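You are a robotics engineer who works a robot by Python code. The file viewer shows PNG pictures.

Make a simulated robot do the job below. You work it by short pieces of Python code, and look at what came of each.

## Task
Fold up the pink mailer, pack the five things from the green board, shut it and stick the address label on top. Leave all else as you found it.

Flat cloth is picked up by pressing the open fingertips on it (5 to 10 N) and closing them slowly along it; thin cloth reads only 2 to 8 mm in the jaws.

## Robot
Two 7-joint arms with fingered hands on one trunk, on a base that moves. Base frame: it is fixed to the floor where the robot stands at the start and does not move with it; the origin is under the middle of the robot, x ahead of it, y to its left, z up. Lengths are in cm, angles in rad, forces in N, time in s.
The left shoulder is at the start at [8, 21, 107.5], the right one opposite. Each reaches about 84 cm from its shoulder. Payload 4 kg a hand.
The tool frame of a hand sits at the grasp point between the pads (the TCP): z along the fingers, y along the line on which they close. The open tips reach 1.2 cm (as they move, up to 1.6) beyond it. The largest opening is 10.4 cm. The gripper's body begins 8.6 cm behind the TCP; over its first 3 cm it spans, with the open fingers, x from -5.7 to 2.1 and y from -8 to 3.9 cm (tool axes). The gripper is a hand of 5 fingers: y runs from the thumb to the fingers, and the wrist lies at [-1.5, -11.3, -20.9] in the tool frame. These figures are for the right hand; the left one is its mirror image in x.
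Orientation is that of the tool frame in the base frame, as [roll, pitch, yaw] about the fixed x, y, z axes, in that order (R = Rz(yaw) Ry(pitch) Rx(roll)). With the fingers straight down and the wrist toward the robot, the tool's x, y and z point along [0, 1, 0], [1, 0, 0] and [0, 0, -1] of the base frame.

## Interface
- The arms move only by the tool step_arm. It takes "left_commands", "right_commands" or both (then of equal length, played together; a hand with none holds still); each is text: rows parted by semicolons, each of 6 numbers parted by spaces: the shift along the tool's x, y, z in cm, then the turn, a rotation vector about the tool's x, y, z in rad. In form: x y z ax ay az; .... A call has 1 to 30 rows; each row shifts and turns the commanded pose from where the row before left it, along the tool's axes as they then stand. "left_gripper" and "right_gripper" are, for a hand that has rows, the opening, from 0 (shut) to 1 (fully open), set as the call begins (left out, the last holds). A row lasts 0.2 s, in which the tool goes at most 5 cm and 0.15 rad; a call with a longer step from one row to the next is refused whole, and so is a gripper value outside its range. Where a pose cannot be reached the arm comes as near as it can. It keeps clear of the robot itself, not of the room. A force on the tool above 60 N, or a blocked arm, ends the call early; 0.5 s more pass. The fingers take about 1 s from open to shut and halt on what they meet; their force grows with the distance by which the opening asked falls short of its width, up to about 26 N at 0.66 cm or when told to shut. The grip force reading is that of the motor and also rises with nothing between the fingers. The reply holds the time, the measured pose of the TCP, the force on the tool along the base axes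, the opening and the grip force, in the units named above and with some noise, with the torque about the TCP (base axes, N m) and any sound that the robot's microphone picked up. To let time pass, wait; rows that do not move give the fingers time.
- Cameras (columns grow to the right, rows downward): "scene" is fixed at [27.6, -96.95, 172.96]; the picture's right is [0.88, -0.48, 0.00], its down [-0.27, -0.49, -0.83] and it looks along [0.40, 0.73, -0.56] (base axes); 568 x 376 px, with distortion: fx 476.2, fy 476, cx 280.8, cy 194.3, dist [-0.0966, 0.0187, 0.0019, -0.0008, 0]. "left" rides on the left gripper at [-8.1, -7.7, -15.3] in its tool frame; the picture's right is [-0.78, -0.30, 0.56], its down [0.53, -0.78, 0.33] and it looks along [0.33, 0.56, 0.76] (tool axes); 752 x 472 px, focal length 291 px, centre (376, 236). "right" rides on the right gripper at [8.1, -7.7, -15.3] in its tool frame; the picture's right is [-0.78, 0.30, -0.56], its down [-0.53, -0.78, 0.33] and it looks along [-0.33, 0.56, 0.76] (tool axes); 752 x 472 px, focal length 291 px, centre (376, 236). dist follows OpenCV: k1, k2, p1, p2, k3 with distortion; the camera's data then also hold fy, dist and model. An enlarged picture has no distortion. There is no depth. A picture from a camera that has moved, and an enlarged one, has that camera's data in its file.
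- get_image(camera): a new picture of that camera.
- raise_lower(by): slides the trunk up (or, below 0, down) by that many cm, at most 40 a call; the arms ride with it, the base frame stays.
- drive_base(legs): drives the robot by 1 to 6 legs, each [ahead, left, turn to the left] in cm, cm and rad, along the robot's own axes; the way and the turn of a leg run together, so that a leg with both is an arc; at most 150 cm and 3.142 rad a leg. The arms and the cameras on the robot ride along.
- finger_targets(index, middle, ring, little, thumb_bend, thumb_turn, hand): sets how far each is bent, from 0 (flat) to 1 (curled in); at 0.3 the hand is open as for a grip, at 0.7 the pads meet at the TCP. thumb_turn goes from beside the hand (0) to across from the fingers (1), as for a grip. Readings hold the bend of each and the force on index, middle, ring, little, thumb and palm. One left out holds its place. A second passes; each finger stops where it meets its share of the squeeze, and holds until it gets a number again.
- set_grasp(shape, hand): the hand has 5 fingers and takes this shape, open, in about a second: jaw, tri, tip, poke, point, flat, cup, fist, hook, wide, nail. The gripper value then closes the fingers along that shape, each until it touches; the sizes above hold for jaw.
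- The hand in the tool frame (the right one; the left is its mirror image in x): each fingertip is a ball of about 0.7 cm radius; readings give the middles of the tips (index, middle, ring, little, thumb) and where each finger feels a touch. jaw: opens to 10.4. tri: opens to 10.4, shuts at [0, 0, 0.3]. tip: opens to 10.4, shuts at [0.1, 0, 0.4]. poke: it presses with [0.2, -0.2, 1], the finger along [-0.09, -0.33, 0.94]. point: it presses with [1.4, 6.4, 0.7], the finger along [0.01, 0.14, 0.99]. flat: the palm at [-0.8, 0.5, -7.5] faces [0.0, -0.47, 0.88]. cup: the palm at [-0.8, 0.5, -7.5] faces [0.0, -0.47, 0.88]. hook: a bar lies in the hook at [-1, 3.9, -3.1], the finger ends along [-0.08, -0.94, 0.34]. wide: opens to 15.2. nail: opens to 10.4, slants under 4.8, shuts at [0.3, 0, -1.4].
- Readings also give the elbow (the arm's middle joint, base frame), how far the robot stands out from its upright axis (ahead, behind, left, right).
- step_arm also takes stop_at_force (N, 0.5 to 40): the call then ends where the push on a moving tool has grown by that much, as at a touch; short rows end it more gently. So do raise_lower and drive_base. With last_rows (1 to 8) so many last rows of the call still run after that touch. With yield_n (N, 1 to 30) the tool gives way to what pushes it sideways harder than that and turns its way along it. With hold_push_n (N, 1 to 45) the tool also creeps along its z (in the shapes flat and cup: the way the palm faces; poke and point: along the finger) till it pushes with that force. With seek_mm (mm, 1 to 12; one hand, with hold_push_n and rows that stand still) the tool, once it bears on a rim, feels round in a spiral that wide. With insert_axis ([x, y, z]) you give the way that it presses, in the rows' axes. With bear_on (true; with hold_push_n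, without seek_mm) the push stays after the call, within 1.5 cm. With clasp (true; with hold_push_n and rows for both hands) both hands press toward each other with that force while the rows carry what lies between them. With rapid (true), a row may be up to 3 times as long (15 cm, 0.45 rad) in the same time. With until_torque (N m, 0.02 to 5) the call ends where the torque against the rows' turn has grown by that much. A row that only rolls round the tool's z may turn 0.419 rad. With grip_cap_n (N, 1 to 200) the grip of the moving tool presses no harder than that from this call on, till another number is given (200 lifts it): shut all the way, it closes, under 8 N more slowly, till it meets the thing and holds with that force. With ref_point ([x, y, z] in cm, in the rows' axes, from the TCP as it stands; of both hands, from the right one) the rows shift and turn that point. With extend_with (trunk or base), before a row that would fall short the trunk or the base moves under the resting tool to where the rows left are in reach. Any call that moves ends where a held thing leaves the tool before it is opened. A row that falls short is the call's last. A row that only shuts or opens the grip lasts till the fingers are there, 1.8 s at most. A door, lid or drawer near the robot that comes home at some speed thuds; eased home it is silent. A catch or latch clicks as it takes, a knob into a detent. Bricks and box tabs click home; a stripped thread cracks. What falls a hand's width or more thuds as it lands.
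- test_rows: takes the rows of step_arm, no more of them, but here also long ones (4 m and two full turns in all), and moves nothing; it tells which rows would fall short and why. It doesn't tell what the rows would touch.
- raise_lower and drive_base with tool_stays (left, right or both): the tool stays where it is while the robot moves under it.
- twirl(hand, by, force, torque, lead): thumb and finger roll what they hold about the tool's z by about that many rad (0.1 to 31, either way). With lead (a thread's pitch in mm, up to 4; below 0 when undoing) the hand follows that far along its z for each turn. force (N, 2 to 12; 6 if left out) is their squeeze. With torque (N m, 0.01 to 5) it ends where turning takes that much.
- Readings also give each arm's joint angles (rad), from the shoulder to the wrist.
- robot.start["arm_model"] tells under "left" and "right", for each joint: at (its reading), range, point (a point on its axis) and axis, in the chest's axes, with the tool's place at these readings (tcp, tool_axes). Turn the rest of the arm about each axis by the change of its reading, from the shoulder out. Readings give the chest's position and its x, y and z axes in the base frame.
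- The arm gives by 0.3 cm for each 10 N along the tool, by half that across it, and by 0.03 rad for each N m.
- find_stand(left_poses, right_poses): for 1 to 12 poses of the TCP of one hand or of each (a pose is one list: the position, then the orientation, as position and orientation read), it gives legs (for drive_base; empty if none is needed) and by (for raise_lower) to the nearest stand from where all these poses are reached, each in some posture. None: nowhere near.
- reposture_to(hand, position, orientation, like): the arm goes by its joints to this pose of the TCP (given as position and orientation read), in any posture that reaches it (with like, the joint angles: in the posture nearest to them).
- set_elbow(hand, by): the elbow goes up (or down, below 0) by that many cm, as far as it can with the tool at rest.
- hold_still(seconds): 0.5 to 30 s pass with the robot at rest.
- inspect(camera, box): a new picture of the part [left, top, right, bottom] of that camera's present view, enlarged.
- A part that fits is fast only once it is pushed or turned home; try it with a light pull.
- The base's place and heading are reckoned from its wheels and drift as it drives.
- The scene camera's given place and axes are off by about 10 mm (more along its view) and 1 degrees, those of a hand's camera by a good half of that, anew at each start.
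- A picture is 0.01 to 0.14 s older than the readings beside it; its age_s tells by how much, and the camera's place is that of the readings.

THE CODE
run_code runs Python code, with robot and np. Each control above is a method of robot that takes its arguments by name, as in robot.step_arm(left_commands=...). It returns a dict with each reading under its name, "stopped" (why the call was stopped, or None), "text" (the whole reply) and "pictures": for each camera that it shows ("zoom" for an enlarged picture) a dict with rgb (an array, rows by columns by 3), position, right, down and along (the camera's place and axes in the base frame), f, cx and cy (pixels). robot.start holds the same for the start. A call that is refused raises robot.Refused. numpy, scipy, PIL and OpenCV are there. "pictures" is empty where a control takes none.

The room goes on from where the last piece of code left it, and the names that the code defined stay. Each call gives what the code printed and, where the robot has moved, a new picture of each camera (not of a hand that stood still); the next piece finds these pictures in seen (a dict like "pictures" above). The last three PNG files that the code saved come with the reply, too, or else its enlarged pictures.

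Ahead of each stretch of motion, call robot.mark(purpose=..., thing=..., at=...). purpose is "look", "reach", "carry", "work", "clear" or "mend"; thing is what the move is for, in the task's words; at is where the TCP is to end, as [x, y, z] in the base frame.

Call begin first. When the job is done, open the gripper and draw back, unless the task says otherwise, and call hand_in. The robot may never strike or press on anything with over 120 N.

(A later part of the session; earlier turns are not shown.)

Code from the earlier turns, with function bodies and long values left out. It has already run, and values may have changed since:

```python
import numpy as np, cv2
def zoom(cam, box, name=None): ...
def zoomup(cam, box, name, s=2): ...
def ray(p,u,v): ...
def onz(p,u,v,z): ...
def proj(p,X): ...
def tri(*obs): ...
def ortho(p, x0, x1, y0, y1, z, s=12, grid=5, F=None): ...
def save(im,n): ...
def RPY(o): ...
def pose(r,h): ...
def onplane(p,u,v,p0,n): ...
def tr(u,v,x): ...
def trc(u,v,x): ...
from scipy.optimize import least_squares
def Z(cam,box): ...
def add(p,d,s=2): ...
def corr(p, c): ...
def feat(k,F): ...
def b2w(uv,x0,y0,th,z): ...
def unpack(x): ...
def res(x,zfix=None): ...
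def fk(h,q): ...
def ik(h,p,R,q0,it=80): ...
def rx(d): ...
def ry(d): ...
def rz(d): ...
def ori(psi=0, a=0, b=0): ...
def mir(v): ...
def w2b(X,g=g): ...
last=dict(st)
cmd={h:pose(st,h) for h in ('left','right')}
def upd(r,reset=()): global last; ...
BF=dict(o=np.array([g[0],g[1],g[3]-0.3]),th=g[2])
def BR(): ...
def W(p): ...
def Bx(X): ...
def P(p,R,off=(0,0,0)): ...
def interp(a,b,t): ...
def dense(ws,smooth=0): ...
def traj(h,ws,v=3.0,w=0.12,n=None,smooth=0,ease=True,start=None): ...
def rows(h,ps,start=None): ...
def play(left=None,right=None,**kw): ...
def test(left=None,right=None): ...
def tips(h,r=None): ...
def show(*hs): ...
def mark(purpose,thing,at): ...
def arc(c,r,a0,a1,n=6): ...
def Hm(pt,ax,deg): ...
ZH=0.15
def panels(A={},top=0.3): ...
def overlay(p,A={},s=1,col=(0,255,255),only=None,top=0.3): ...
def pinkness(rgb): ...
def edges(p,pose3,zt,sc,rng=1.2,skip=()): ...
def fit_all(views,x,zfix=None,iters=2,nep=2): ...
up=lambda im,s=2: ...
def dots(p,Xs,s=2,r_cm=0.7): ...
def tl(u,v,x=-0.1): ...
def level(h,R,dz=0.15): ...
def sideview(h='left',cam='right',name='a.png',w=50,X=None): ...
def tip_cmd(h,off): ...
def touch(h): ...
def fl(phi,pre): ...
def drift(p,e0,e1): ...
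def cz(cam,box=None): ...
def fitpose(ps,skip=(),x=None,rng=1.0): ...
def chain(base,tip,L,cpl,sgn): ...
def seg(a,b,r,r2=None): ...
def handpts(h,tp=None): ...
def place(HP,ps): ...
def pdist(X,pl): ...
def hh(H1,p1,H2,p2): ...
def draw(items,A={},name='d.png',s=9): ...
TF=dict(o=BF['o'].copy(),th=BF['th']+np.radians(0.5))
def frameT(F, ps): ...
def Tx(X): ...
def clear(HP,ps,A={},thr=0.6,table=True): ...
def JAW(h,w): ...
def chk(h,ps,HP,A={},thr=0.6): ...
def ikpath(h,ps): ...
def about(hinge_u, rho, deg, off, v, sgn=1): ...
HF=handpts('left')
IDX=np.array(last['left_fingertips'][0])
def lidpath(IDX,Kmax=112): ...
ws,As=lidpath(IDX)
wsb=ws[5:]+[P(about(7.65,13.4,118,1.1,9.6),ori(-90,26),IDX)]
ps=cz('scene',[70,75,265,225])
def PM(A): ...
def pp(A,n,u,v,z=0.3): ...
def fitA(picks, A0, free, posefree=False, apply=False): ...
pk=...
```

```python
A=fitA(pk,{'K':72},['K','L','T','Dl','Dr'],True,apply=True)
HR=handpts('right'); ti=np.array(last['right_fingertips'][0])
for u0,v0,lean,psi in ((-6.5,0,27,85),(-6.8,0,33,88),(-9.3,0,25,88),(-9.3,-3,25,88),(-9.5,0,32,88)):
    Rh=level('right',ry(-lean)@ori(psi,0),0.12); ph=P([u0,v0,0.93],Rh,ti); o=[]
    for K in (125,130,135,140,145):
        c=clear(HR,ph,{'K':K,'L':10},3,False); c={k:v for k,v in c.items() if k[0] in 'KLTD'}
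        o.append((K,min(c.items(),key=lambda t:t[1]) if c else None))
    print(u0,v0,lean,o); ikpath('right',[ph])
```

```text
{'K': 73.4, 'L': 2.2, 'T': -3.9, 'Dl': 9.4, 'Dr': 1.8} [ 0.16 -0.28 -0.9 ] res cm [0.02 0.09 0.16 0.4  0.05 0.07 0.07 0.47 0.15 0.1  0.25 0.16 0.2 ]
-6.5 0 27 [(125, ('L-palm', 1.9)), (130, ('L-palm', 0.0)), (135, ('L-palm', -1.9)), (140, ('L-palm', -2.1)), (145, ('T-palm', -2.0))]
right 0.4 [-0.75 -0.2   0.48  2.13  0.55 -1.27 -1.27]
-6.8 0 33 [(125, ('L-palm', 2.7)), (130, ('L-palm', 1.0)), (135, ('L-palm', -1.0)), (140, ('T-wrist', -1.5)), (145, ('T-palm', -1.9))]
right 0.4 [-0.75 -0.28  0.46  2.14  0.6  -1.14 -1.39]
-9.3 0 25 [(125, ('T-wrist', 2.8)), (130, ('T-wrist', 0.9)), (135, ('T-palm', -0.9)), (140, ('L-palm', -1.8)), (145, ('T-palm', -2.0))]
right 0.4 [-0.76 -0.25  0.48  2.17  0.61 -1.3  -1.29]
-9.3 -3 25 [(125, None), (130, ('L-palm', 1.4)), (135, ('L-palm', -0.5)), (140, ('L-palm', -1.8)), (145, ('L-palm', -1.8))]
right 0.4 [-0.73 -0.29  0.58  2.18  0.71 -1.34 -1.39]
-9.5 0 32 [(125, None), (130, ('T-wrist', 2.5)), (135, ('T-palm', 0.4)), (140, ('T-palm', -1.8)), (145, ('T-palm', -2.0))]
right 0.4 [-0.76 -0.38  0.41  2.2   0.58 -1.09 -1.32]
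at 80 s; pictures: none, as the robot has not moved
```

```python
HRs=handpts('right',JAW('right',6.5)); Rs=ori(38,0); ps_=P([-1.2,-24.0,1.35],Rs)
for K in (110,125,141,150): print(K,clear(HRs,ps_,{'K':K,'L':8},1.5,False))
print(place((np.c_[JAW('right',6.5),np.ones(5)],np.arange(5)),ps_)[0])
c0=Bx(cmd['right'][0]); Rh=BR().T@cmd['right'][1]
tr_=traj('right',[P(c0+[-0.5,-0.5,2.6],Rh),P([-1.5,-14,5],ry(-10)@ori(60,0)),P([-1.2,-24,4],Rs),P([-1.2,-24,2.6],Rs)],v=2.8,smooth=1.5)
chk('right',tr_[1:],HR,{'K':75},0.8); ikpath('right',tr_)
wsb=[P(about(7.65,13.4,k,1.1,v),ori(-89,a),IDX) for k,v,a in ((85,9.8,24),(100,9.3,20),(115,9,14),(130,8.6,8),(140,8.4,4),(147,8.3,2))]
chk('left',wsb,HF,[{'K':k-5,'L':10} for k in (85,100,115,130,140,147)],1.0); ikpath('left',wsb)
```

```text
110 {'Sr-idxtip': 0.9, 'Rr-idxtip': 0.4, 'Ir-thtip': -0.0, 'Ir-idxtip': -0.0, 'Ir-midtip': -0.1, 'Ir-ringtip': 0.4, 'Ir-mid': 1.3}
125 {'Sr-idxtip': 0.9, 'Rr-idxtip': 0.4, 'Ir-thtip': -0.0, 'Ir-idxtip': -0.0, 'Ir-midtip': -0.1, 'Ir-ringtip': 0.4, 'Ir-mid': 1.3}
141 {'Kr-idx': 1.0, 'Sr-idxtip': 0.9, 'Rr-idxtip': 0.4, 'Ir-thtip': -0.0, 'Ir-idxtip': -0.0, 'Ir-midtip': -0.1, 'Ir-ringtip': 0.4, 'Ir-mid': 1.3}
150 {'Kr-idx': 0.9, 'Kr-idxtip': 1.1, 'Sr-idxtip': 0.9, 'Rr-idxtip': 0.4, 'Ir-thtip': -0.0, 'Ir-idxtip': -0.0, 'Ir-midtip': -0.1, 'Ir-ringtip': 0.4, 'Ir-mid': 1.3}
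[[  1.56 -21.08   0.97]
 [  2.61 -22.42   0.93]
 [  3.7  -23.66   1.35]
 [  4.73 -24.82   2.75]
 [ -4.37 -26.47   1.07]]
right 0.5 0.5 0.4 0.4 0.4 0.3 0.3 0.3 0.3 0.3 0.3 [ 0.49  0.17 -0.07  1.94  0.56 -1.71 -0.85]
0 {'L-idx': 0.1, 'L-idxtip': 0.0, 'Dl-idx': -0.3, 'Dl-idxtip': 0.0}
1 {'L-idx': 0.3, 'L-idxtip': 0.1, 'Dl-palm': 0.9, 'Dl-idx': 0.3, 'Dl-idxtip': 0.3}
2 {'L-idx': 0.7, 'L-idxtip': 0.1, 'Dl-idx': 0.7, 'Dl-idxtip': 0.8}
3 {'L-idxtip': 0.1}
4 {'L-midtip': 1.0, 'L-idxtip': 0.1}
5 {'L-midtip': 0.7, 'L-idxtip': 0.1}
left 0.4 0.5 0.5 0.6 0.6 0.6 [ 1.07  1.06 -1.47  1.62  1.67 -1.37 -1.13]
at 80 s; pictures: none, as the robot has not moved
```

```python
def press(h,target,R,N,off=None,depth=1.2):
    off=np.zeros(3) if off is None else off
    cmd[h]=pose(last,h)
    r=play(**{h:traj(h,[P(np.array(target)-[0,0,depth*0.6],R,off)],v=0.4,ease=False)},stop_at_force=4)
    r=play(**{h:[cmd[h]]*4},hold_push_n=N,bear_on=True); show(h); return r
mark('reach','pink mailer',ps_[0])
r=play(right=tr_,right_gripper=0.63); show('right')
mark('work','back wall of the pink mailer',ps_[0])
r=press('right',[-1.2,-24,1.3],Rs,22)
mark('work','back wall of the pink mailer',wsb[-1][0])
r=play(left=traj('left',wsb,v=1.6,w=0.08,smooth=1.0)); show(); print(last['left_fingertips'])
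ps=cz('scene',[70,95,245,235]); save(overlay(ps,{'K':140,'L':8},s=2),'a.png')
```

```text
right joints allow a turn about the tool's z of: [4.363, -0.349]
right tcp [ -0.91 -24.27   2.32] err [ 0.29 -0.27 -0.28] 0.012 F [ 0.61 -0.02 -0.7 ] w 6.67 ff [0.0, 0.0, 0.1, 0.0, 0.0, 0.0] 
   idx [  1.84 -21.48   1.83] mid [  2.94 -22.74   1.83] th [ -4.12 -26.75   2.  ] q [-0.27  0.23  0.78  1.93  0.43 -1.78 -0.99]
STOP: stopped in row 5 (right hand): the force on the tool changed by as much as was asked; the commanded pose now lies on the row's line, as far along as the tool got
right joints allow a turn about the tool's z of: [4.538, -0.524]|stopped in row 5 (right hand): the force on the tool changed by as much as was asked; the commanded pose now lies on the row's line, as far along as the tool got
right joints allow a turn about the tool's z of: [4.538, -0.524]
right tcp [ -1.02 -23.84   1.5 ] err [0. 0. 0.] 0.000 F [-1.42 -2.07 22.1 ] w 6.46 ff [5.3, 7.1, 0.0, 0.0, 10.4, 0.0] 
   idx [  1.7  -20.9    1.19] mid [  2.78 -22.34   1.13] th [ -4.37 -26.48   1.08] q [-0.27  0.18  0.78  1.92  0.46 -1.73 -1.  ]
left joints allow a turn about the tool's z of: [2.443, -2.269]
left tcp [-1.97 17.82  5.63] err [-0.05 -0.01  0.07] 0.003 F [0.25 0.26 1.4 ] w 13.17 ff [1.6, 0.0, 0.0, 0.1, 0.0, 0.0] 
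   idx [-2.39  8.18  8.73] mid [-0.69  7.36  7.91] th [-2.03 22.33  5.15] q [ 0.99  0.83 -1.19  1.62  1.44 -1.62 -1.12]
right tcp [ -1.26 -23.97   1.47] err [-0.25 -0.12 -0.03] 0.005 F [-4.19 -2.14 23.7 ] w 6.64 ff [0.0, 11.7, 0.1, 0.1, 12.1, 0.0] 
   idx [  1.45 -21.     1.08] mid [  2.55 -22.33   1.17] th [ -4.45 -26.51   1.05] q [-0.27  0.19  0.78  1.92  0.46 -1.73 -1.  ]
[[-0.58, 9.74, -2.74], [1.1, 10.56, -1.9], [3.13, 9.72, -2.37], [5.27, 7.65, -3.75], [0.01, -4.52, 0.31]]
at 89 s; pictures: scene, right, left, a.png
```

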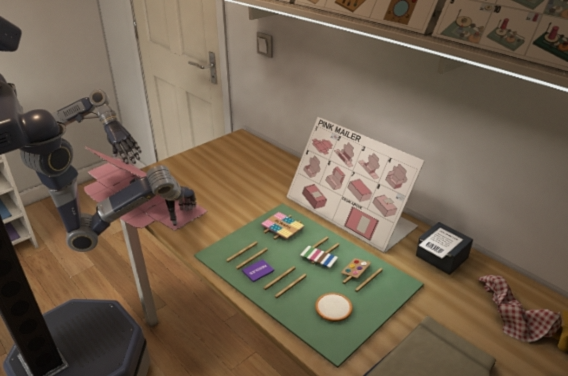

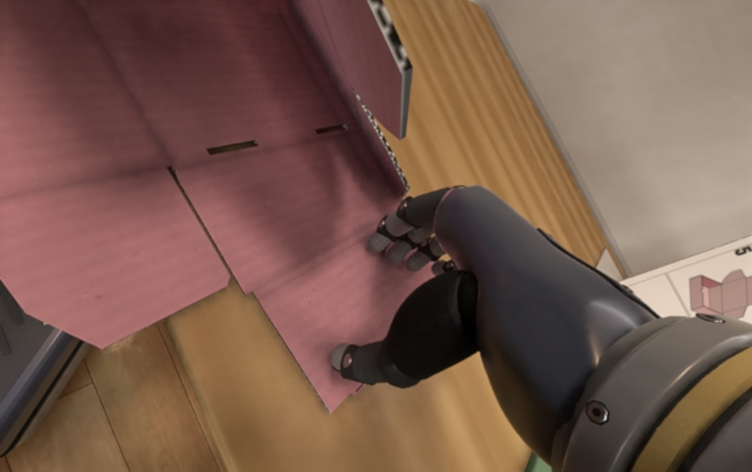

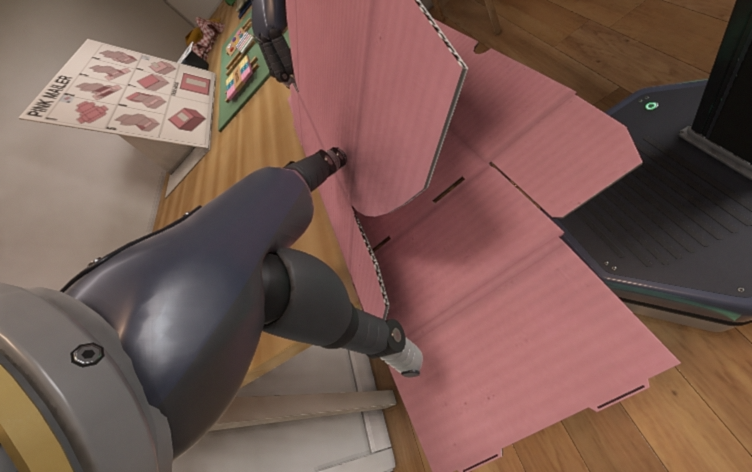

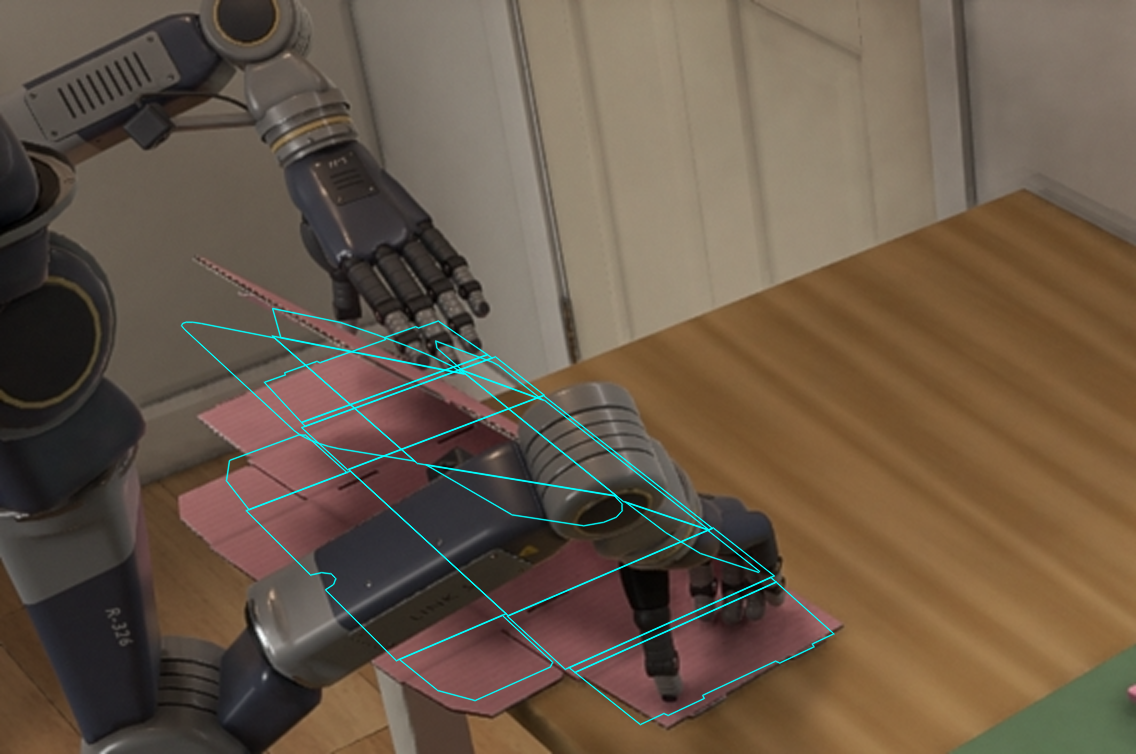

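```python
pl_=cz('left'); pr_=cz('right')
pk=[(ps,2,'Il',-7.04,27.59,197,415),(ps,2,'Ir',7.04,-27.59,843,626),(ps,2,'Ir',-7.04,-27.59,668,725),(ps,2,'Fl',-13.48,18.66,179,497),(ps,2,'Fr',-13.48,-18.66,492,714),(ps,2,'B',-7.8,11.6,305,497),(ps,2,'B',-4.03,11.14,358,480),
(pl_,1,'Il',-7.04,27.59,679,364),(pl_,1,'B',-7.8,11.6,491,163),(pl_,1,'B',-4.03,11.14,449,189),(pl_,1,'Fl',-13.48,18.66,641,160),(pl_,1,'Dl',27.11,17.44,464,68),(pl_,1,'Dl',21.92,17.46,426,187),(pl_,1,'L',15.5,10.8,353,207),(pl_,1,'Kl',13.48,18.66,386,297),
(pr_,1,'Ir',-7.04,-27.59,331,411),(pr_,1,'B',-7.8,-11.6,170,167),(pr_,1,'B',-4.03,-11.14,232,147),(pr_,1,'Dr',27.11,-17.44,407,66),(pr_,1,'Dr',21.92,-17.46,400,136)]
A=fitA(pk,{'K':125,'L':8},['K','L','Dl','Dr'],True,apply=True); print(Tx(BF['o']),np.degrees(BF['th']-TF['th']))
save(np.vstack([overlay(pl_,A),overlay(pr_,A)]),'b.png'); save(overlay(ps,A,s=2),'a.png'); show()
```

```text
{'K': 134.8, 'L': 0.4, 'Dl': 10.8, 'Dr': -0.2} [-2.54 -0.53  7.41] res cm [0.37 0.2  0.18 0.26 0.19 0.33 0.22 0.15 0.28 0.26 0.26 0.11 0.06 0.08 0.61 0.03 0.01 0.09 0.15 0.14]
[-11.07  12.41   0.  ] 5.886139909748428
left tcp [ 2.94 18.13  5.63] err [-0.05 -0.01  0.07] 0.003 F [0.28 0.22 1.4 ] w 13.17 ff [1.6, 0.0, 0.0, 0.1, 0.0, 0.0] 
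   idx [1.28 8.62 8.73] mid [2.85 7.59 7.91] th [ 3.46 22.6   5.15] q [ 0.99  0.83 -1.19  1.62  1.44 -1.62 -1.12]
right tcp [ -1.75 -23.4    1.47] err [-0.26 -0.09 -0.03] 0.005 F [-4.43 -1.58 23.7 ] w 6.64 ff [0.0, 11.7, 0.1, 0.1, 12.1, 0.0] 
   idx [  1.32 -20.81   1.08] mid [  2.24 -22.27   1.17] th [ -5.24 -25.52   1.05] q [-0.27  0.19  0.78  1.92  0.46 -1.73 -1.  ]
at 89 s; pictures: b.png, a.png
```

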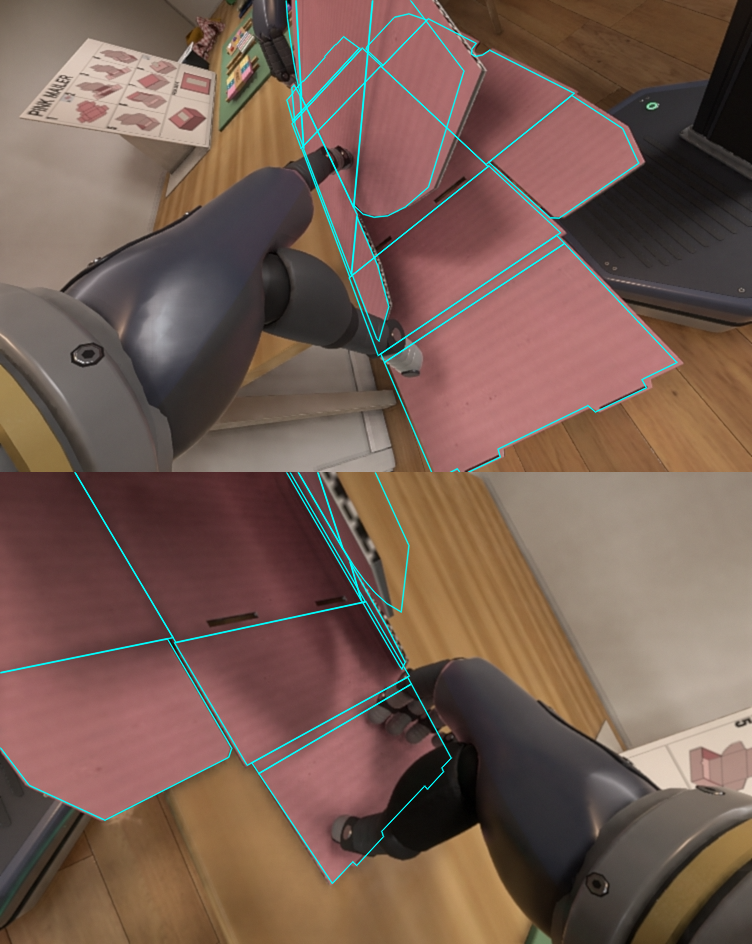

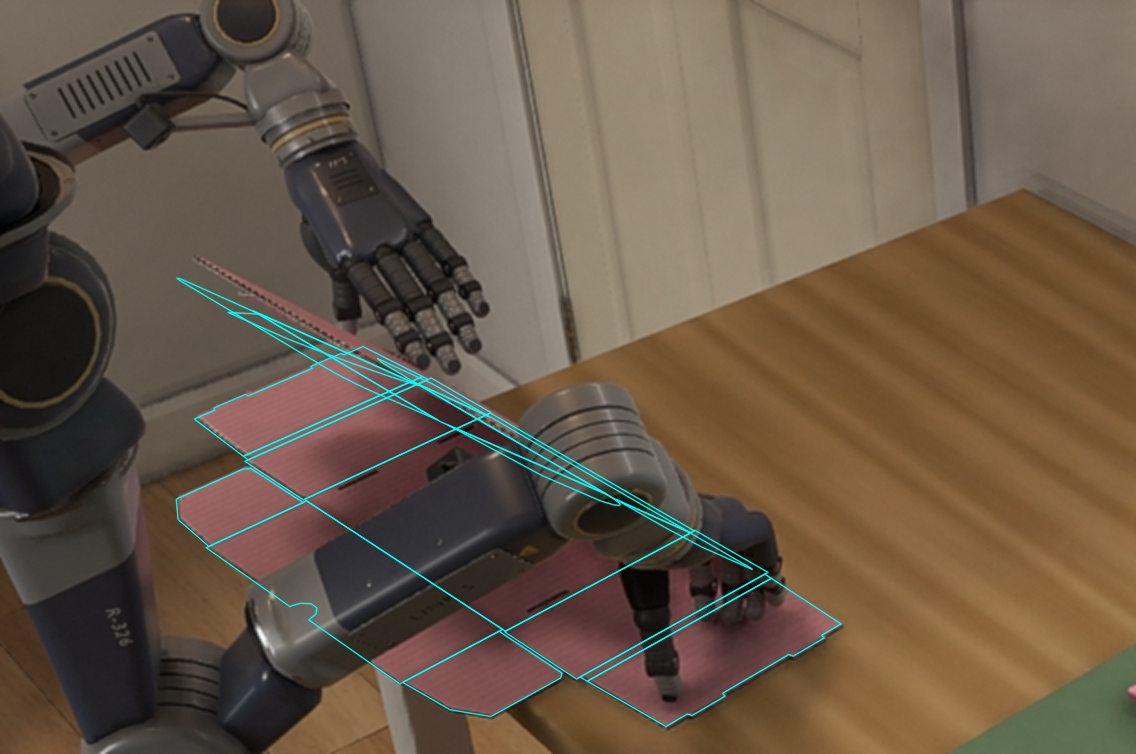

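```python
t0=tip_cmd('left',IDX); Rl=BR().T@cmd['left'][1]
r=play(left=traj('left',[P(t0+[-0.7,0,-1.9],Rl@rx(0),IDX)],v=0.6)+[P(t0+[-0.7,0,-1.9],Rl,IDX)]*2); show('left')
wsb=[P(about(7.65,11.5,k,1.1,v),ori(-90,a),IDX) for k,v,a in ((125,9,6),(105,9.5,12),(90,10,16),(76,12,18))]
mark('clear','back wall of the pink mailer',wsb[-1][0])
r=play(left=traj('left',wsb,v=2.0,smooth=1.0)); show('left')
ps=cz('scene',[70,75,265,225]); save(up(ps['rgb']),'a.png')
```

```text
left joints allow a turn about the tool's z of: [2.443, -2.443]
left tcp [ 2.29 18.16  4.11] err [-0.01  0.02  0.45] 0.011 F [0.79 1.42 2.9 ] w 13.08 ff [2.8, 0.0, 0.1, 0.1, 0.0, 0.0] 
   idx [0.23 8.83 7.24] mid [2.25 7.63 6.47] th [ 2.78 22.63  3.6 ] q [ 1.02  0.78 -1.22  1.62  1.4  -1.6  -1.15]
left joints allow a turn about the tool's z of: [1.745, -2.793]
left tcp [12.76 20.48  5.78] err [0.02 0.11 0.07] 0.008 F [ 0.73 -0.98  0.4 ] w 12.85 ff [0.4, 0.1, 0.0, 0.0, 0.0, 0.1] 
   idx [11.54 12.01 10.97] mid [13.81 10.99 10.79] th [12.79 24.69  4.12] q [ 0.83  0.91 -0.98  1.11  1.67 -1.56 -1.41]
at 93 s; pictures: scene, left, a.png
```

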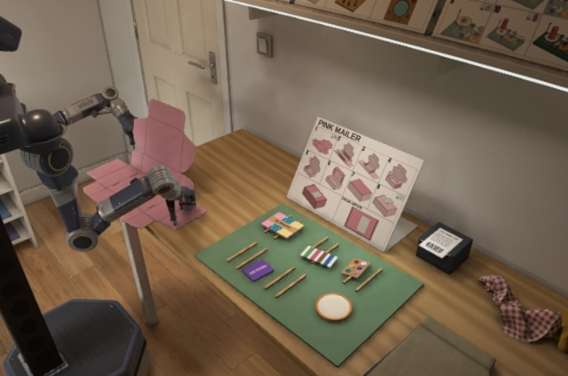

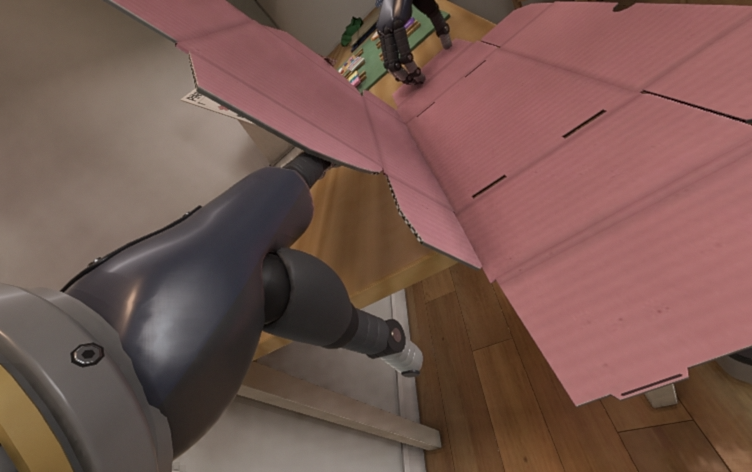

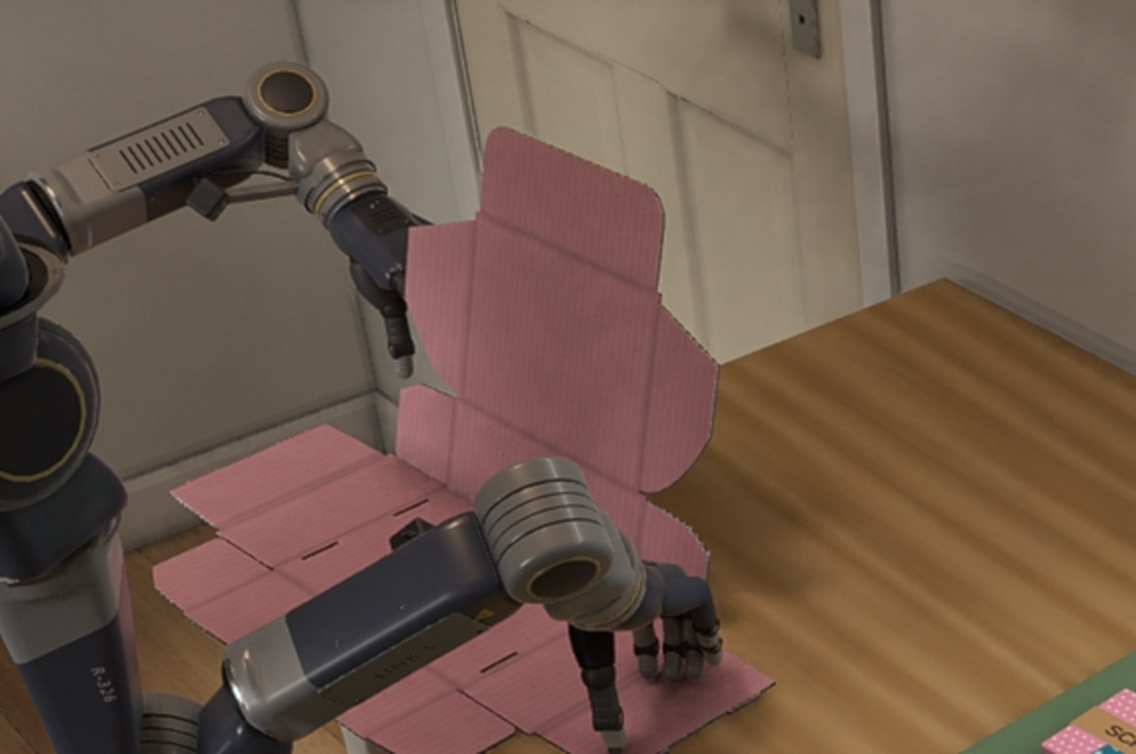

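```python
pl_=cz('left')
pk=[(ps,2,'L',30.16,10.7,477,213),(ps,2,'L',30.16,-10.7,662,294),(ps,2,'Dl',27.11,17.44,409,228),(ps,2,'Dr',27.11,-17.44,717,366),(ps,2,'L',15.5,-10.8,640,491),(ps,2,'L',15.5,10.8,459,398),(ps,2,'Kr',13.48,-18.66,710,552),(ps,2,'Kl',13.48,18.66,400,391),(ps,2,'Ir',7.04,-27.59,774,683),(ps,2,'B',-7.8,-11.6,458,689),(ps,2,'B',-7.8,11.6,273,568),(ps,2,'Il',-7.04,27.59,170,493),(ps,2,'Il',7.04,27.59,326,425),(ps,2,'Fl',-13.48,18.66,154,565),(ps,2,'B',-4.03,11.14,319,551),(ps,2,'B',-4.03,-11.14,499,661)]
A=fitA(pk,{'K':76},['K','L','Dl','Dr','Kl','Kr'],True,apply=True); print(Tx(BF['o']),np.degrees(BF['th']-TF['th']))
print(clear(handpts('left'),pose(last,'left'),A,1.5),last['left_fingertips'][0],last.get('left_touch'))
save(np.vstack([overlay(pl_,A),cz('left',[240,110,400,210])['rgb']]),'b.png')
r=upd(robot.hold_still(seconds=1.0)); print(r['left_mean force'],r['left_finger forces'],r.get('left_touch'))
```

```text
{'K': 73.1, 'L': -0.4, 'Dl': 10.7, 'Dr': 1.2, 'Kl': -0.4, 'Kr': -3.4} [0.   0.13 0.4 ] res cm [0.09 0.11 0.02 0.03 0.13 0.12 0.17 0.09 0.18 0.06 0.07 0.07 0.03 0.16 0.13 0.04]
[-11.08  12.54   0.  ] 6.286045163508787
{'L-idxtip': 0.4, 'Dl-idx': -0.2, 'Dl-idxtip': -0.2} [-1.18, 9.65, -2.38] [[-1.31, 9.78, -2.26], None, None, None, None]
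[0.09, 0.38, -0.12] [0.1, 0.0, 0.1, 0.0, 0.0, 0.0] None
at 94 s; pictures: scene, b.png
```

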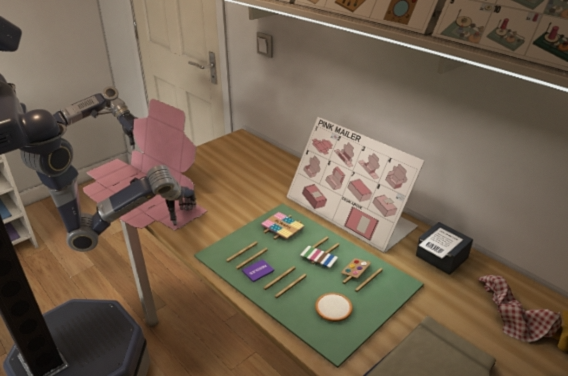

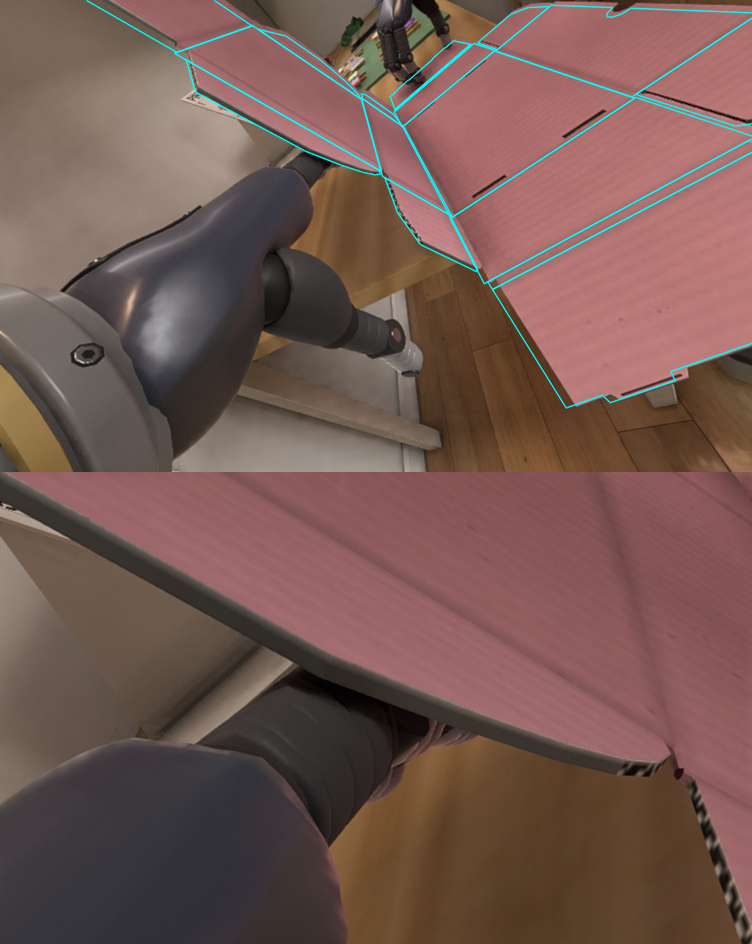

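```python
w_=P(about(7.65,12,60,1.1,16),ori(-85,18),IDX)
mark('clear','back wall of the pink mailer',w_[0])
r=play(left=traj('left',[P(about(7.65,11.7,66,1.1,13.2),ori(-88,18),IDX),w_],v=1.5,smooth=1)); show('left')
ps=cz('scene',[70,75,265,225]); save(overlay(ps,A,s=2),'a.png')
```

```text
left joints allow a turn about the tool's z of: [1.571, -4.189]
left tcp [15.21 24.29  4.87] err [ 0.1  -0.16  0.21] 0.007 F [-0.22  0.6  -0.1 ] w 12.93 ff [0.0, 0.0, 0.0, 0.1, 0.0, 0.1] 
   idx [14.66 15.75 10.24] mid [17.06 14.94  9.93] th [14.89 28.48  3.19] q [ 0.84  0.94 -0.93  0.98  1.66 -1.55 -1.48]
at 95 s; pictures: scene, left, a.png
```

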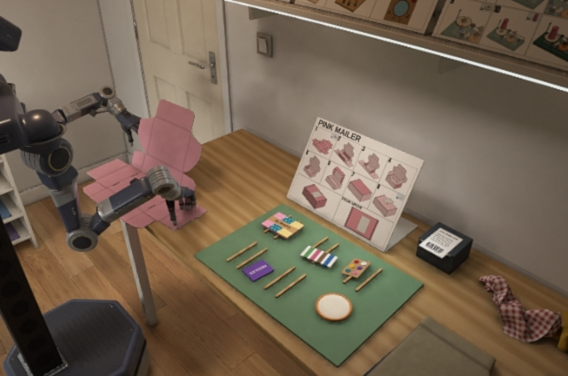

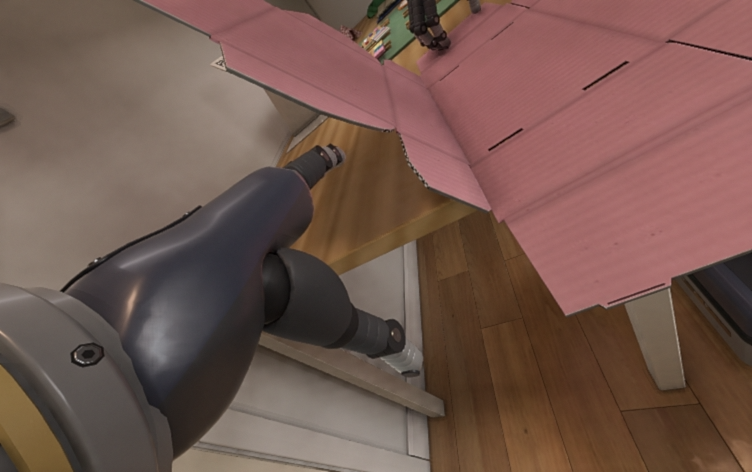

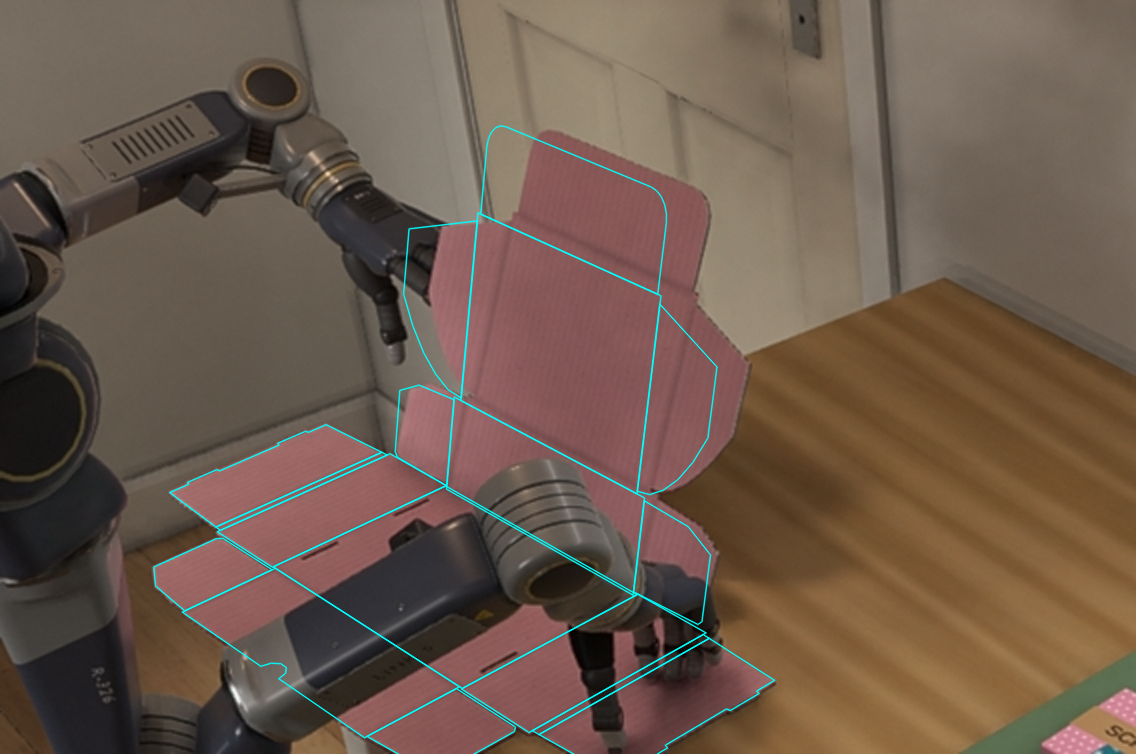

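```python
pk=[(ps,2,'L',30.16,10.7,515,213),(ps,2,'L',30.16,-10.7,697,292),(ps,2,'Dl',27.11,17.44,442,227),(ps,2,'Dr',27.11,-17.44,750,363),(ps,2,'L',15.5,10.8,472,397),(ps,2,'Kr',13.48,-18.66,718,552),(ps,2,'Kl',13.48,18.66,410,391)]
A=fitA(pk,A,['K','L','Dl','Dr']); A={k:A[k] for k in ('K','L','Dl')}
Rb=ori(88,0); HRb=handpts('right',JAW('right',8)); pb=P([-1.0,-5,1.35],Rb)
c0=Bx(cmd['right'][0]); Rh=BR().T@cmd['right'][1]
tr_=traj('right',[P(c0+[0,0.5,3],Rh),P([-1.2,-13,5],ori(62,0)),P([-1,-5,4],Rb),P([-1,-5,2.7],Rb)],v=2.8,smooth=1.5)
chk('right',tr_[1:],HRb,A,0.8); ikpath('right',tr_)
def earpt(n,wall,phi,s,r,off):
    su=1 if n[0]=='K' else -1; sv=1 if n[1]=='l' else -1
    return pp({n[0]:wall,n:phi},n,su*(7.65+s),sv*(11.55+r),ZH-off)
HF=handpts('left'); 
seq=((66,-12,4.2,5.6,-78,14),(70,0,4.2,5.4,-76,12),(80,15,4.4,5.3,-72,8),(82,40,4.5,5.3,-68,4),(80,70,4.6,5.3,-64,2),(76,100,4.6,5.2,-62,2))
wsb=[P(earpt('Kl',k,f,s,r_,0.9),ori(psi,a),IDX) for k,f,s,r_,psi,a in seq]
chk('left',wsb,HF,[{**A,'K':k,'Kl':max(f,0)} for k,f,*_ in seq],0.7); ikpath('left',wsb)
pre=P(earpt('Kl',64,-15,5.2,8.6,0.9),ori(-80,16),IDX)
tl_=traj('left',[P([14.5,21,9],ori(-83,17),IDX),pre,wsb[0]],v=2,smooth=1); chk('left',tl_,HF,A,0.7)
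print([np.round(Bx(w[0]+w[1]@IDX),1) for w in [pre]+wsb])
```

```text
{'K': 65.0, 'L': -1.0, 'Dl': 9.9, 'Dr': -0.1} [0. 0. 0.] res cm [0.07 0.24 0.01 0.17 0.06 0.16 0.15]
right 0.2 0.2 0.2 0.2 0.2 0.3 0.4 0.6 0.7 0.7 0.7 [ 0.8   0.95 -1.49  1.66  1.45 -1.26 -0.89]
0 {'Kl-idx': 0.0, 'Kl-idxtip': 0.4}
1 {'Kl-idx': -0.8, 'Kl-idxtip': -0.7}
2 {'Kl-idx': -0.3, 'Kl-idxtip': -0.3}
3 {'Kl-idx': 0.1, 'Kl-idxtip': -0.0}
4 {'Kl-idx': 0.5, 'Kl-idxtip': -0.0}
5 {'Kl-midtip': -0.2, 'Kl-idxtip': -0.1}
left 0.6 0.6 0.6 0.4 0.4 0.4 [ 1.48  0.75 -1.59  1.94  1.18 -1.27 -0.63]
7 {'Kl-idx': 0.5, 'Kl-idxtip': 0.6}
8 {'Kl-idx': -0.1, 'Kl-idxtip': 0.3}
[array([12.7, 19.6,  3.5]), array([11.2, 16.8,  3.2]), array([ 9.9, 17. ,  3.8]), array([ 7.9, 16.9,  4.6]), array([ 5.6, 16.2,  5. ]), array([ 3.8, 14.2,  5.5]), array([ 3.6, 11.5,  5.9])]
at 95 s; pictures: none, as the robot has not moved
```

```python
w0=P(earpt('Kl',65,-20,4.3,5.8,0.9),ori(-80,14),IDX)
tl_=traj('left',[P([14.8,19.5,8.5],ori(-83,17),IDX),P([13.2,18.3,4.5],ori(-81,15),IDX),w0],smooth=1,n=len(tr_)); chk('left',tl_,HF,A,0.6)
mark('reach','back left ear of the pink mailer',w0[0])
r=play(tl_,tr_,right_gripper=0.77); show()
r=press('right',[-1,-5,1.3],Rb,20)
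mark('work','back left ear of the pink mailer',wsb[-1][0])
r=play(left=traj('left',wsb[1:],v=1.2,w=0.08,smooth=0.7)); show()
ps=cz('scene',[70,95,245,235]); save(overlay(ps,{**A,'K':72,'Kl':95},s=2),'a.png')
```

```text
left joints allow a turn about the tool's z of: [1.745, -2.967]|right joints allow a turn about the tool's z of: [4.887, -2.618]
left tcp [11.79 25.53 -1.54] err [0.05 0.03 0.34] 0.003 F [ 0.2   1.83 -0.2 ] w 12.93 ff [0.1, 0.0, 0.0, 0.0, 0.0, 0.0] 
   idx [12.11 16.62  3.22] mid [14.58 16.07  2.83] th [11.05 29.78 -2.92] q [ 1.    0.76 -1.02  1.13  1.51 -1.46 -1.46]
right tcp [-1.33 -5.1   1.58] err [0. 0. 0.] 0.000 F [-0.76  0.26  1.2 ] w 7.89 ff [0.1, 0.3, 0.0, 0.1, 0.0, 0.0] 
   idx [-1.77 -0.37  1.19] mid [-0.02 -0.35  1.19] th [-1.51 -9.9   1.26] q [-0.41  0.38  0.39  1.66  0.56 -1.98 -1.36]
STOP: stopped in row 3 (right hand): the force on the tool changed by as much as was asked; the commanded pose now lies on the row's line, as far along as the tool got
right joints allow a turn about the tool's z of: [4.887, -2.618]|stopped in row 3 (right hand): the force on the tool changed by as much as was asked; the commanded pose now lies on the row's line, as far along as the tool got
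right joints allow a turn about the tool's z of: [4.887, -0.175]
right tcp [-1.17 -5.08  1.4 ] err [0. 0. 0.] 0.000 F [-1.73  1.44 19.9 ] w 7.82 ff [1.0, 11.8, 0.0, 0.0, 7.8, 0.0] 
   idx [-1.62 -0.34  1.03] mid [ 0.09 -0.4   1.07] th [-1.35 -9.92  1.08] q [-0.4   0.38  0.38  1.66  0.56 -1.96 -1.37]
left joints allow a turn about the tool's z of: [3.142, -2.793]
left tcp [ 0.25 20.58  3.38] err [-0.02  0.06  0.3 ] 0.002 F [0.56 2.56 0.7 ] w 12.92 ff [0.0, 1.4, 0.1, 0.0, 0.0, 0.0] 
   idx [ 3.73 11.66  6.11] mid [ 6.08 11.63  5.77] th [-1.86 24.56  2.91] q [ 1.41  0.41 -1.29  1.96  0.97 -1.58 -0.79]
right tcp [-1.14 -4.99  1.37] err [ 0.03  0.09 -0.03] 0.007 F [-1.49 -0.97 20.8 ] w 7.82 ff [4.2, 7.3, 0.1, 0.1, 8.9, 0.0] 
   idx [-1.66 -0.55  1.04] mid [ 0.06 -0.31  1.17] th [-1.36 -9.67  0.96] q [-0.4   0.38  0.39  1.65  0.56 -1.96 -1.37]
at 104 s; pictures: scene, right, left, a.png
```

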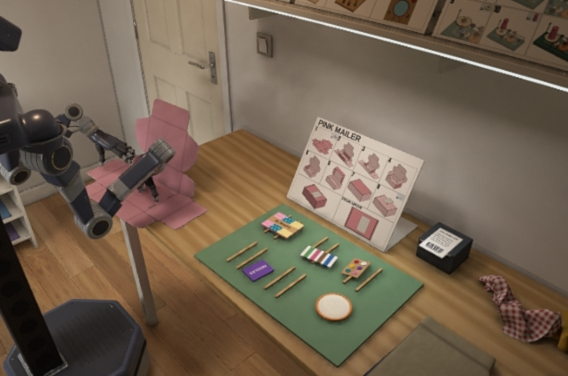

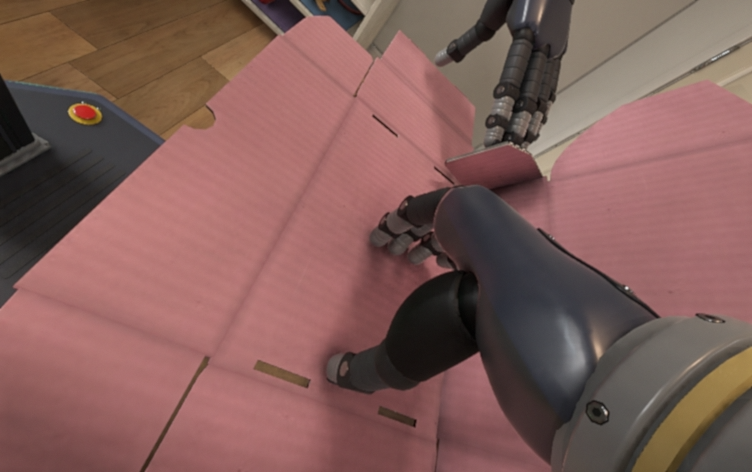

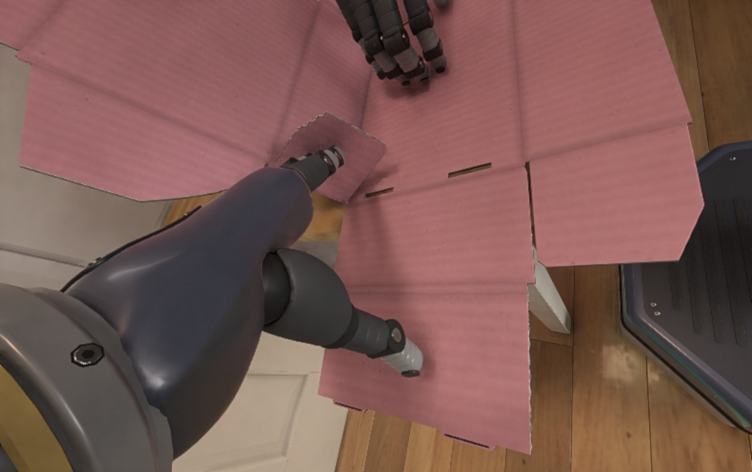

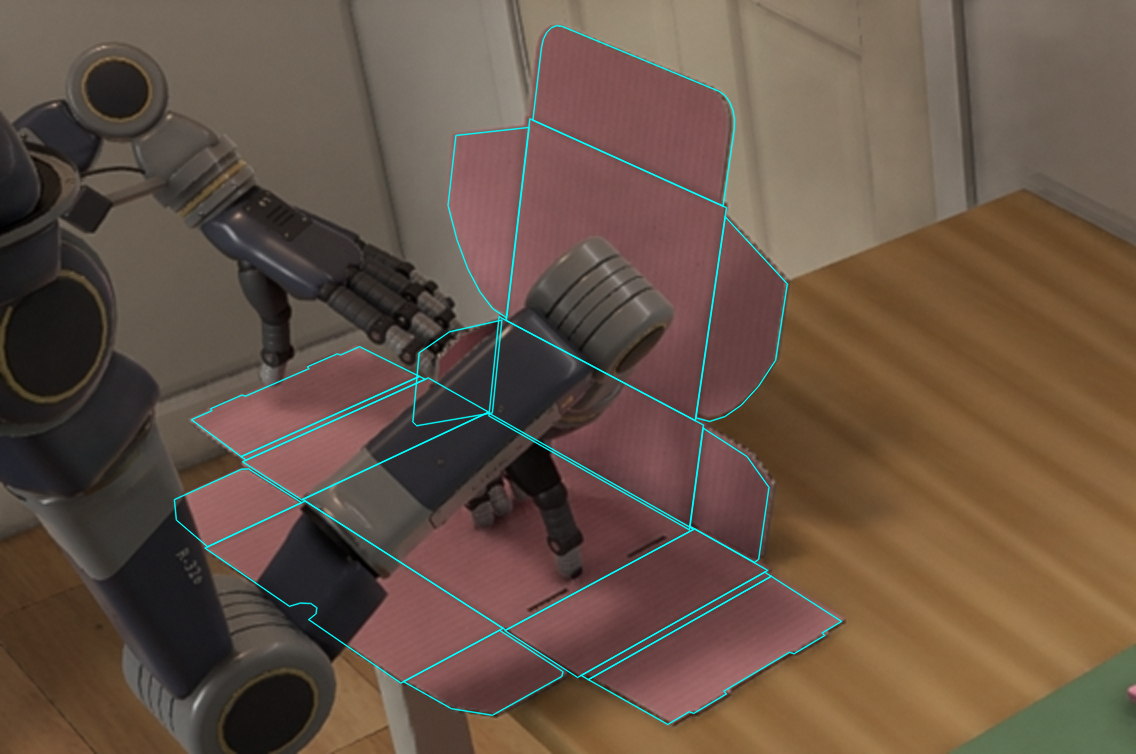

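```python
def deep(h,N): 
    p,R=pose(last,h); cmd[h]=(p+R[:,2]*0.045*N,R)
deep('right',20)
def press(h,target,R,N,off=None,depth=1.2):
    off=np.zeros(3) if off is None else off
    cmd[h]=pose(last,h)
    r=play(**{h:traj(h,[P(np.array(target)-[0,0,depth*0.6],R,off)],v=0.4,ease=False)},stop_at_force=4)
    r=play(**{h:[cmd[h]]*4},hold_push_n=N,bear_on=True); show(h); deep(h,N); return r
def armpts(h):
    p,R=pose(last,h); S,N=handpts(h); wr=np.array([1.5 if h=='left' else -1.5,-11.3,-20.9]); el=R.T@(np.array(last[h+'_elbow'])-p)
    F_=np.array(seg(wr,el,4.2,5)); return np.vstack([S,F_]),np.r_[N,['fore']*len(F_)]
print(Bx(last['right_elbow']),Bx(last['left_elbow']),Bx(last['chest position']))
A['Kl']=70; THt=np.array(last['left_fingertips'][4]); AR=armpts('right')
for f in (30,60,100): print(f,clear(AR,pose(last,'right'),{**A,'F':f},2,False))
seq=((-8,6.3,-42,42),(0,6.3,-42,42),(15,6.3,-42,42),(30,6.2,-42,40),(50,6.1,-42,36),(70,6.0,-42,30),(88,6.0,-42,25),(102,6.0,-42,22))
wf=[P(about(-7.65,rho,f,1.0,7.5,-1),ori(psi,a),THt) for f,rho,psi,a in seq]
chk('left',wf,HF,[{**A,'F':max(f,0)} for f,*_ in seq],0.7); ikpath('left',wf); print([hh(HF,w,AR,pose(last,'right'))[0] for w in wf])
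hdF=np.array([np.cos(np.radians(-42)),np.sin(np.radians(-42)),0]); tF=about(-7.65,6.3,-8,1.0,7.5,-1)
wa=[P([2,17,9],ori(-60,6),IDX),P([-10,22,6],ori(-52,22),THt),P(tF-hdF*5.5+[0,0,4.5],ori(-44,38),THt),P(tF-hdF*5+[0,0,0],ori(-42,42),THt),wf[0]]
tl_=traj('left',wa,v=2.6,smooth=1.5); chk('left',tl_[1:],HF,A,0.7); print([hh(HF,w,AR,pose(last,'right'))[0] for w in tl_]); test(left=tl_+wf)
```

```text
[-26.22 -13.15   8.15] [-29.49  36.78   9.  ] [-40.81   5.35  36.48]
30 {'B-thtip': -0.1, 'B-idx': 1.7, 'B-idxtip': 0.0, 'B-littip': 1.9, 'B-midtip': 0.2, 'B-ringtip': 0.5, 'B-mid': 1.7, 'Sr-thtip': 1.4}
60 {'B-thtip': -0.1, 'B-idx': 1.7, 'B-idxtip': 0.0, 'B-littip': 1.9, 'B-midtip': 0.2, 'B-ringtip': 0.5, 'B-mid': 1.7, 'Sr-thtip': 1.4}
100 {'B-thtip': -0.1, 'B-idx': 1.7, 'B-idxtip': 0.0, 'B-littip': 1.9, 'B-midtip': 0.2, 'B-ringtip': 0.5, 'B-mid': 1.7, 'Sr-thtip': 1.4}
0 {'F-th': -0.9, 'F-thtip': -0.8}
1 {'F-th': -0.0, 'F-thtip': -0.6}
2 {'F-th': -0.4, 'F-thtip': -0.8}
3 {'F-th': -0.5, 'F-thtip': -0.8}
4 {'F-th': -0.3, 'F-thtip': -0.4}
5 {'F-th': 0.1, 'F-thtip': -0.0}
6 {'F-th': 0.6, 'F-thtip': 0.0}
7 {'F-thtip': 0.0}
left 0.2 0.2 0.2 0.3 0.3 0.2 0.2 0.3 [ 0.15 -0.32 -0.43  2.31  0.28 -1.07 -0.45]
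[3.5, 3.9, 4.6, 4.7, 4.4, 3.4, 2.8, 2.1]
12 {'F-th': -0.7, 'F-thtip': -0.6}
13 {'F-th': -0.9, 'F-thtip': -0.8}
[10.8, 13.1, 14.3, 13.3, 12.7, 12.4, 11.6, 10.7, 9.8, 9.3, 9.1, 8.6, 6.7, 4.6, 3.5]
left_commands left hand would fall short: row 21 (row 21: the arm would meet the robot's body; short by 1.1 cm and 0.052 rad; another posture of the arm reaches the last pose; with extend_with the robot looks for a place from which the rows are in reach)
left fingertips at the last pose, as now bent (base frame): [[55.4, 52.0, 92.5], [57.3, 54.2, 91.9], [57.1, 56.0, 92.4], [55.7, 58.9, 92.8], [44.7, 57.9, 84.6]]
at 104 s; pictures: scene
```

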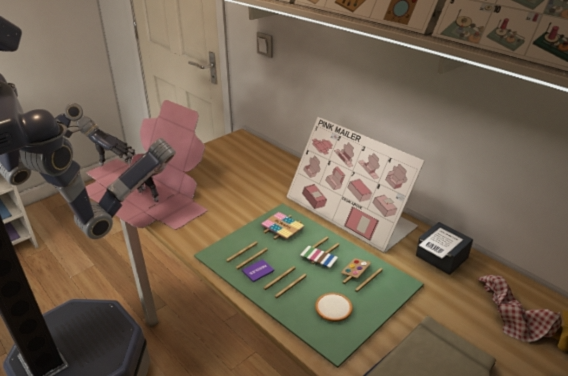

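```python
def NAIL(h,w):
    y=np.interp(w,[0,4.28,6.22,9.78],[0.8,2.95,3.9,5.9]); z=np.interp(w,[0,4.28,4.8,6.22,9.78],[-1.6,-1.5,-1.4,-0.4,0.2])
    t=np.array([[0,y,z+0.15],[-0.83,-0.34,-4.7],[-2.51,-0.7,-5.54],[-3.63,-0.72,-6.24],[0,-y,z]])
    if h=='left': t[:,0]*=-1
    return t
HN=handpts('left',NAIL('left',4.9)); THn=NAIL('left',4.9)[4]
seq=((-6,6.5,-52,38),(0,6.5,-52,38),(15,6.5,-52,38),(30,6.4,-52,36),(50,6.3,-52,33),(70,6.2,-52,30),(88,6.2,-52,27),(103,6.2,-52,25))
wf=[P(about(-7.65,rho,f,1.0,8,-1),ori(psi,a),THn) for f,rho,psi,a in seq]
chk('left',wf,HN,[{**A,'F':max(f,0)} for f,*_ in seq],0.7); print([hh(HN,w,AR,pose(last,'right'))[0] for w in wf])
hdF=np.array([np.cos(np.radians(-40)),np.sin(np.radians(-40)),0]); tF=about(-7.65,6.5,-6,1.0,8,-1)
wa=[P([1,17.5,9],ori(-60,8),IDX),P([-13,19,6],ori(-54,26),THn)]
tl_=traj('left',wa,v=2.6,smooth=1.5); chk('left',tl_[1:],HF,A,0.7)
wb=[P(tF-hdF*5.5+[0,0,3],ori(-52,36),THn),P(tF-hdF*5+[0,0,0],ori(-52,38),THn),wf[0]]
tl2=traj('left',wb,v=2.2,smooth=1.2,start=tl_[-1]); chk('left',tl2,HN,A,0.7); print(clear(handpts('left',NAIL('left',9.8)),tl_[-1],A,1.5)); test(left=tl_[::2]+tl2[::2]+wf)
```

```text
0 {'F-th': -0.2, 'F-thtip': 0.7, 'Fl-th': 0.3}
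1 {'F-th': -0.3, 'F-thtip': 0.0, 'Fl-th': 0.5}
2 {'F-th': 0.0, 'F-thtip': 0.0}
3 {'F-th': 0.3, 'F-thtip': 0.0}
4 {'F-thtip': 0.0}
5 {'F-thtip': 0.0}
6 {'F-thtip': 0.0}
7 {'F-thtip': 0.0}
[7.5, 7.5, 7.6, 7.1, 6.1, 4.7, 3.5, 2.7]
0 {'Kl-midtip': 0.6}
7 {'F-th': 0.5, 'F-thtip': 0.7}
8 {'F-th': -0.2, 'F-thtip': 0.7, 'Fl-th': 0.3}
{}
left_commands every row is in reach
left fingertips at the last pose, as now bent (base frame): [[53.5, 51.2, 91.2], [55.8, 53.1, 90.7], [55.9, 54.9, 91.1], [55.0, 58.0, 91.4], [44.3, 58.6, 82.7]]
at 104 s; pictures: scene
```

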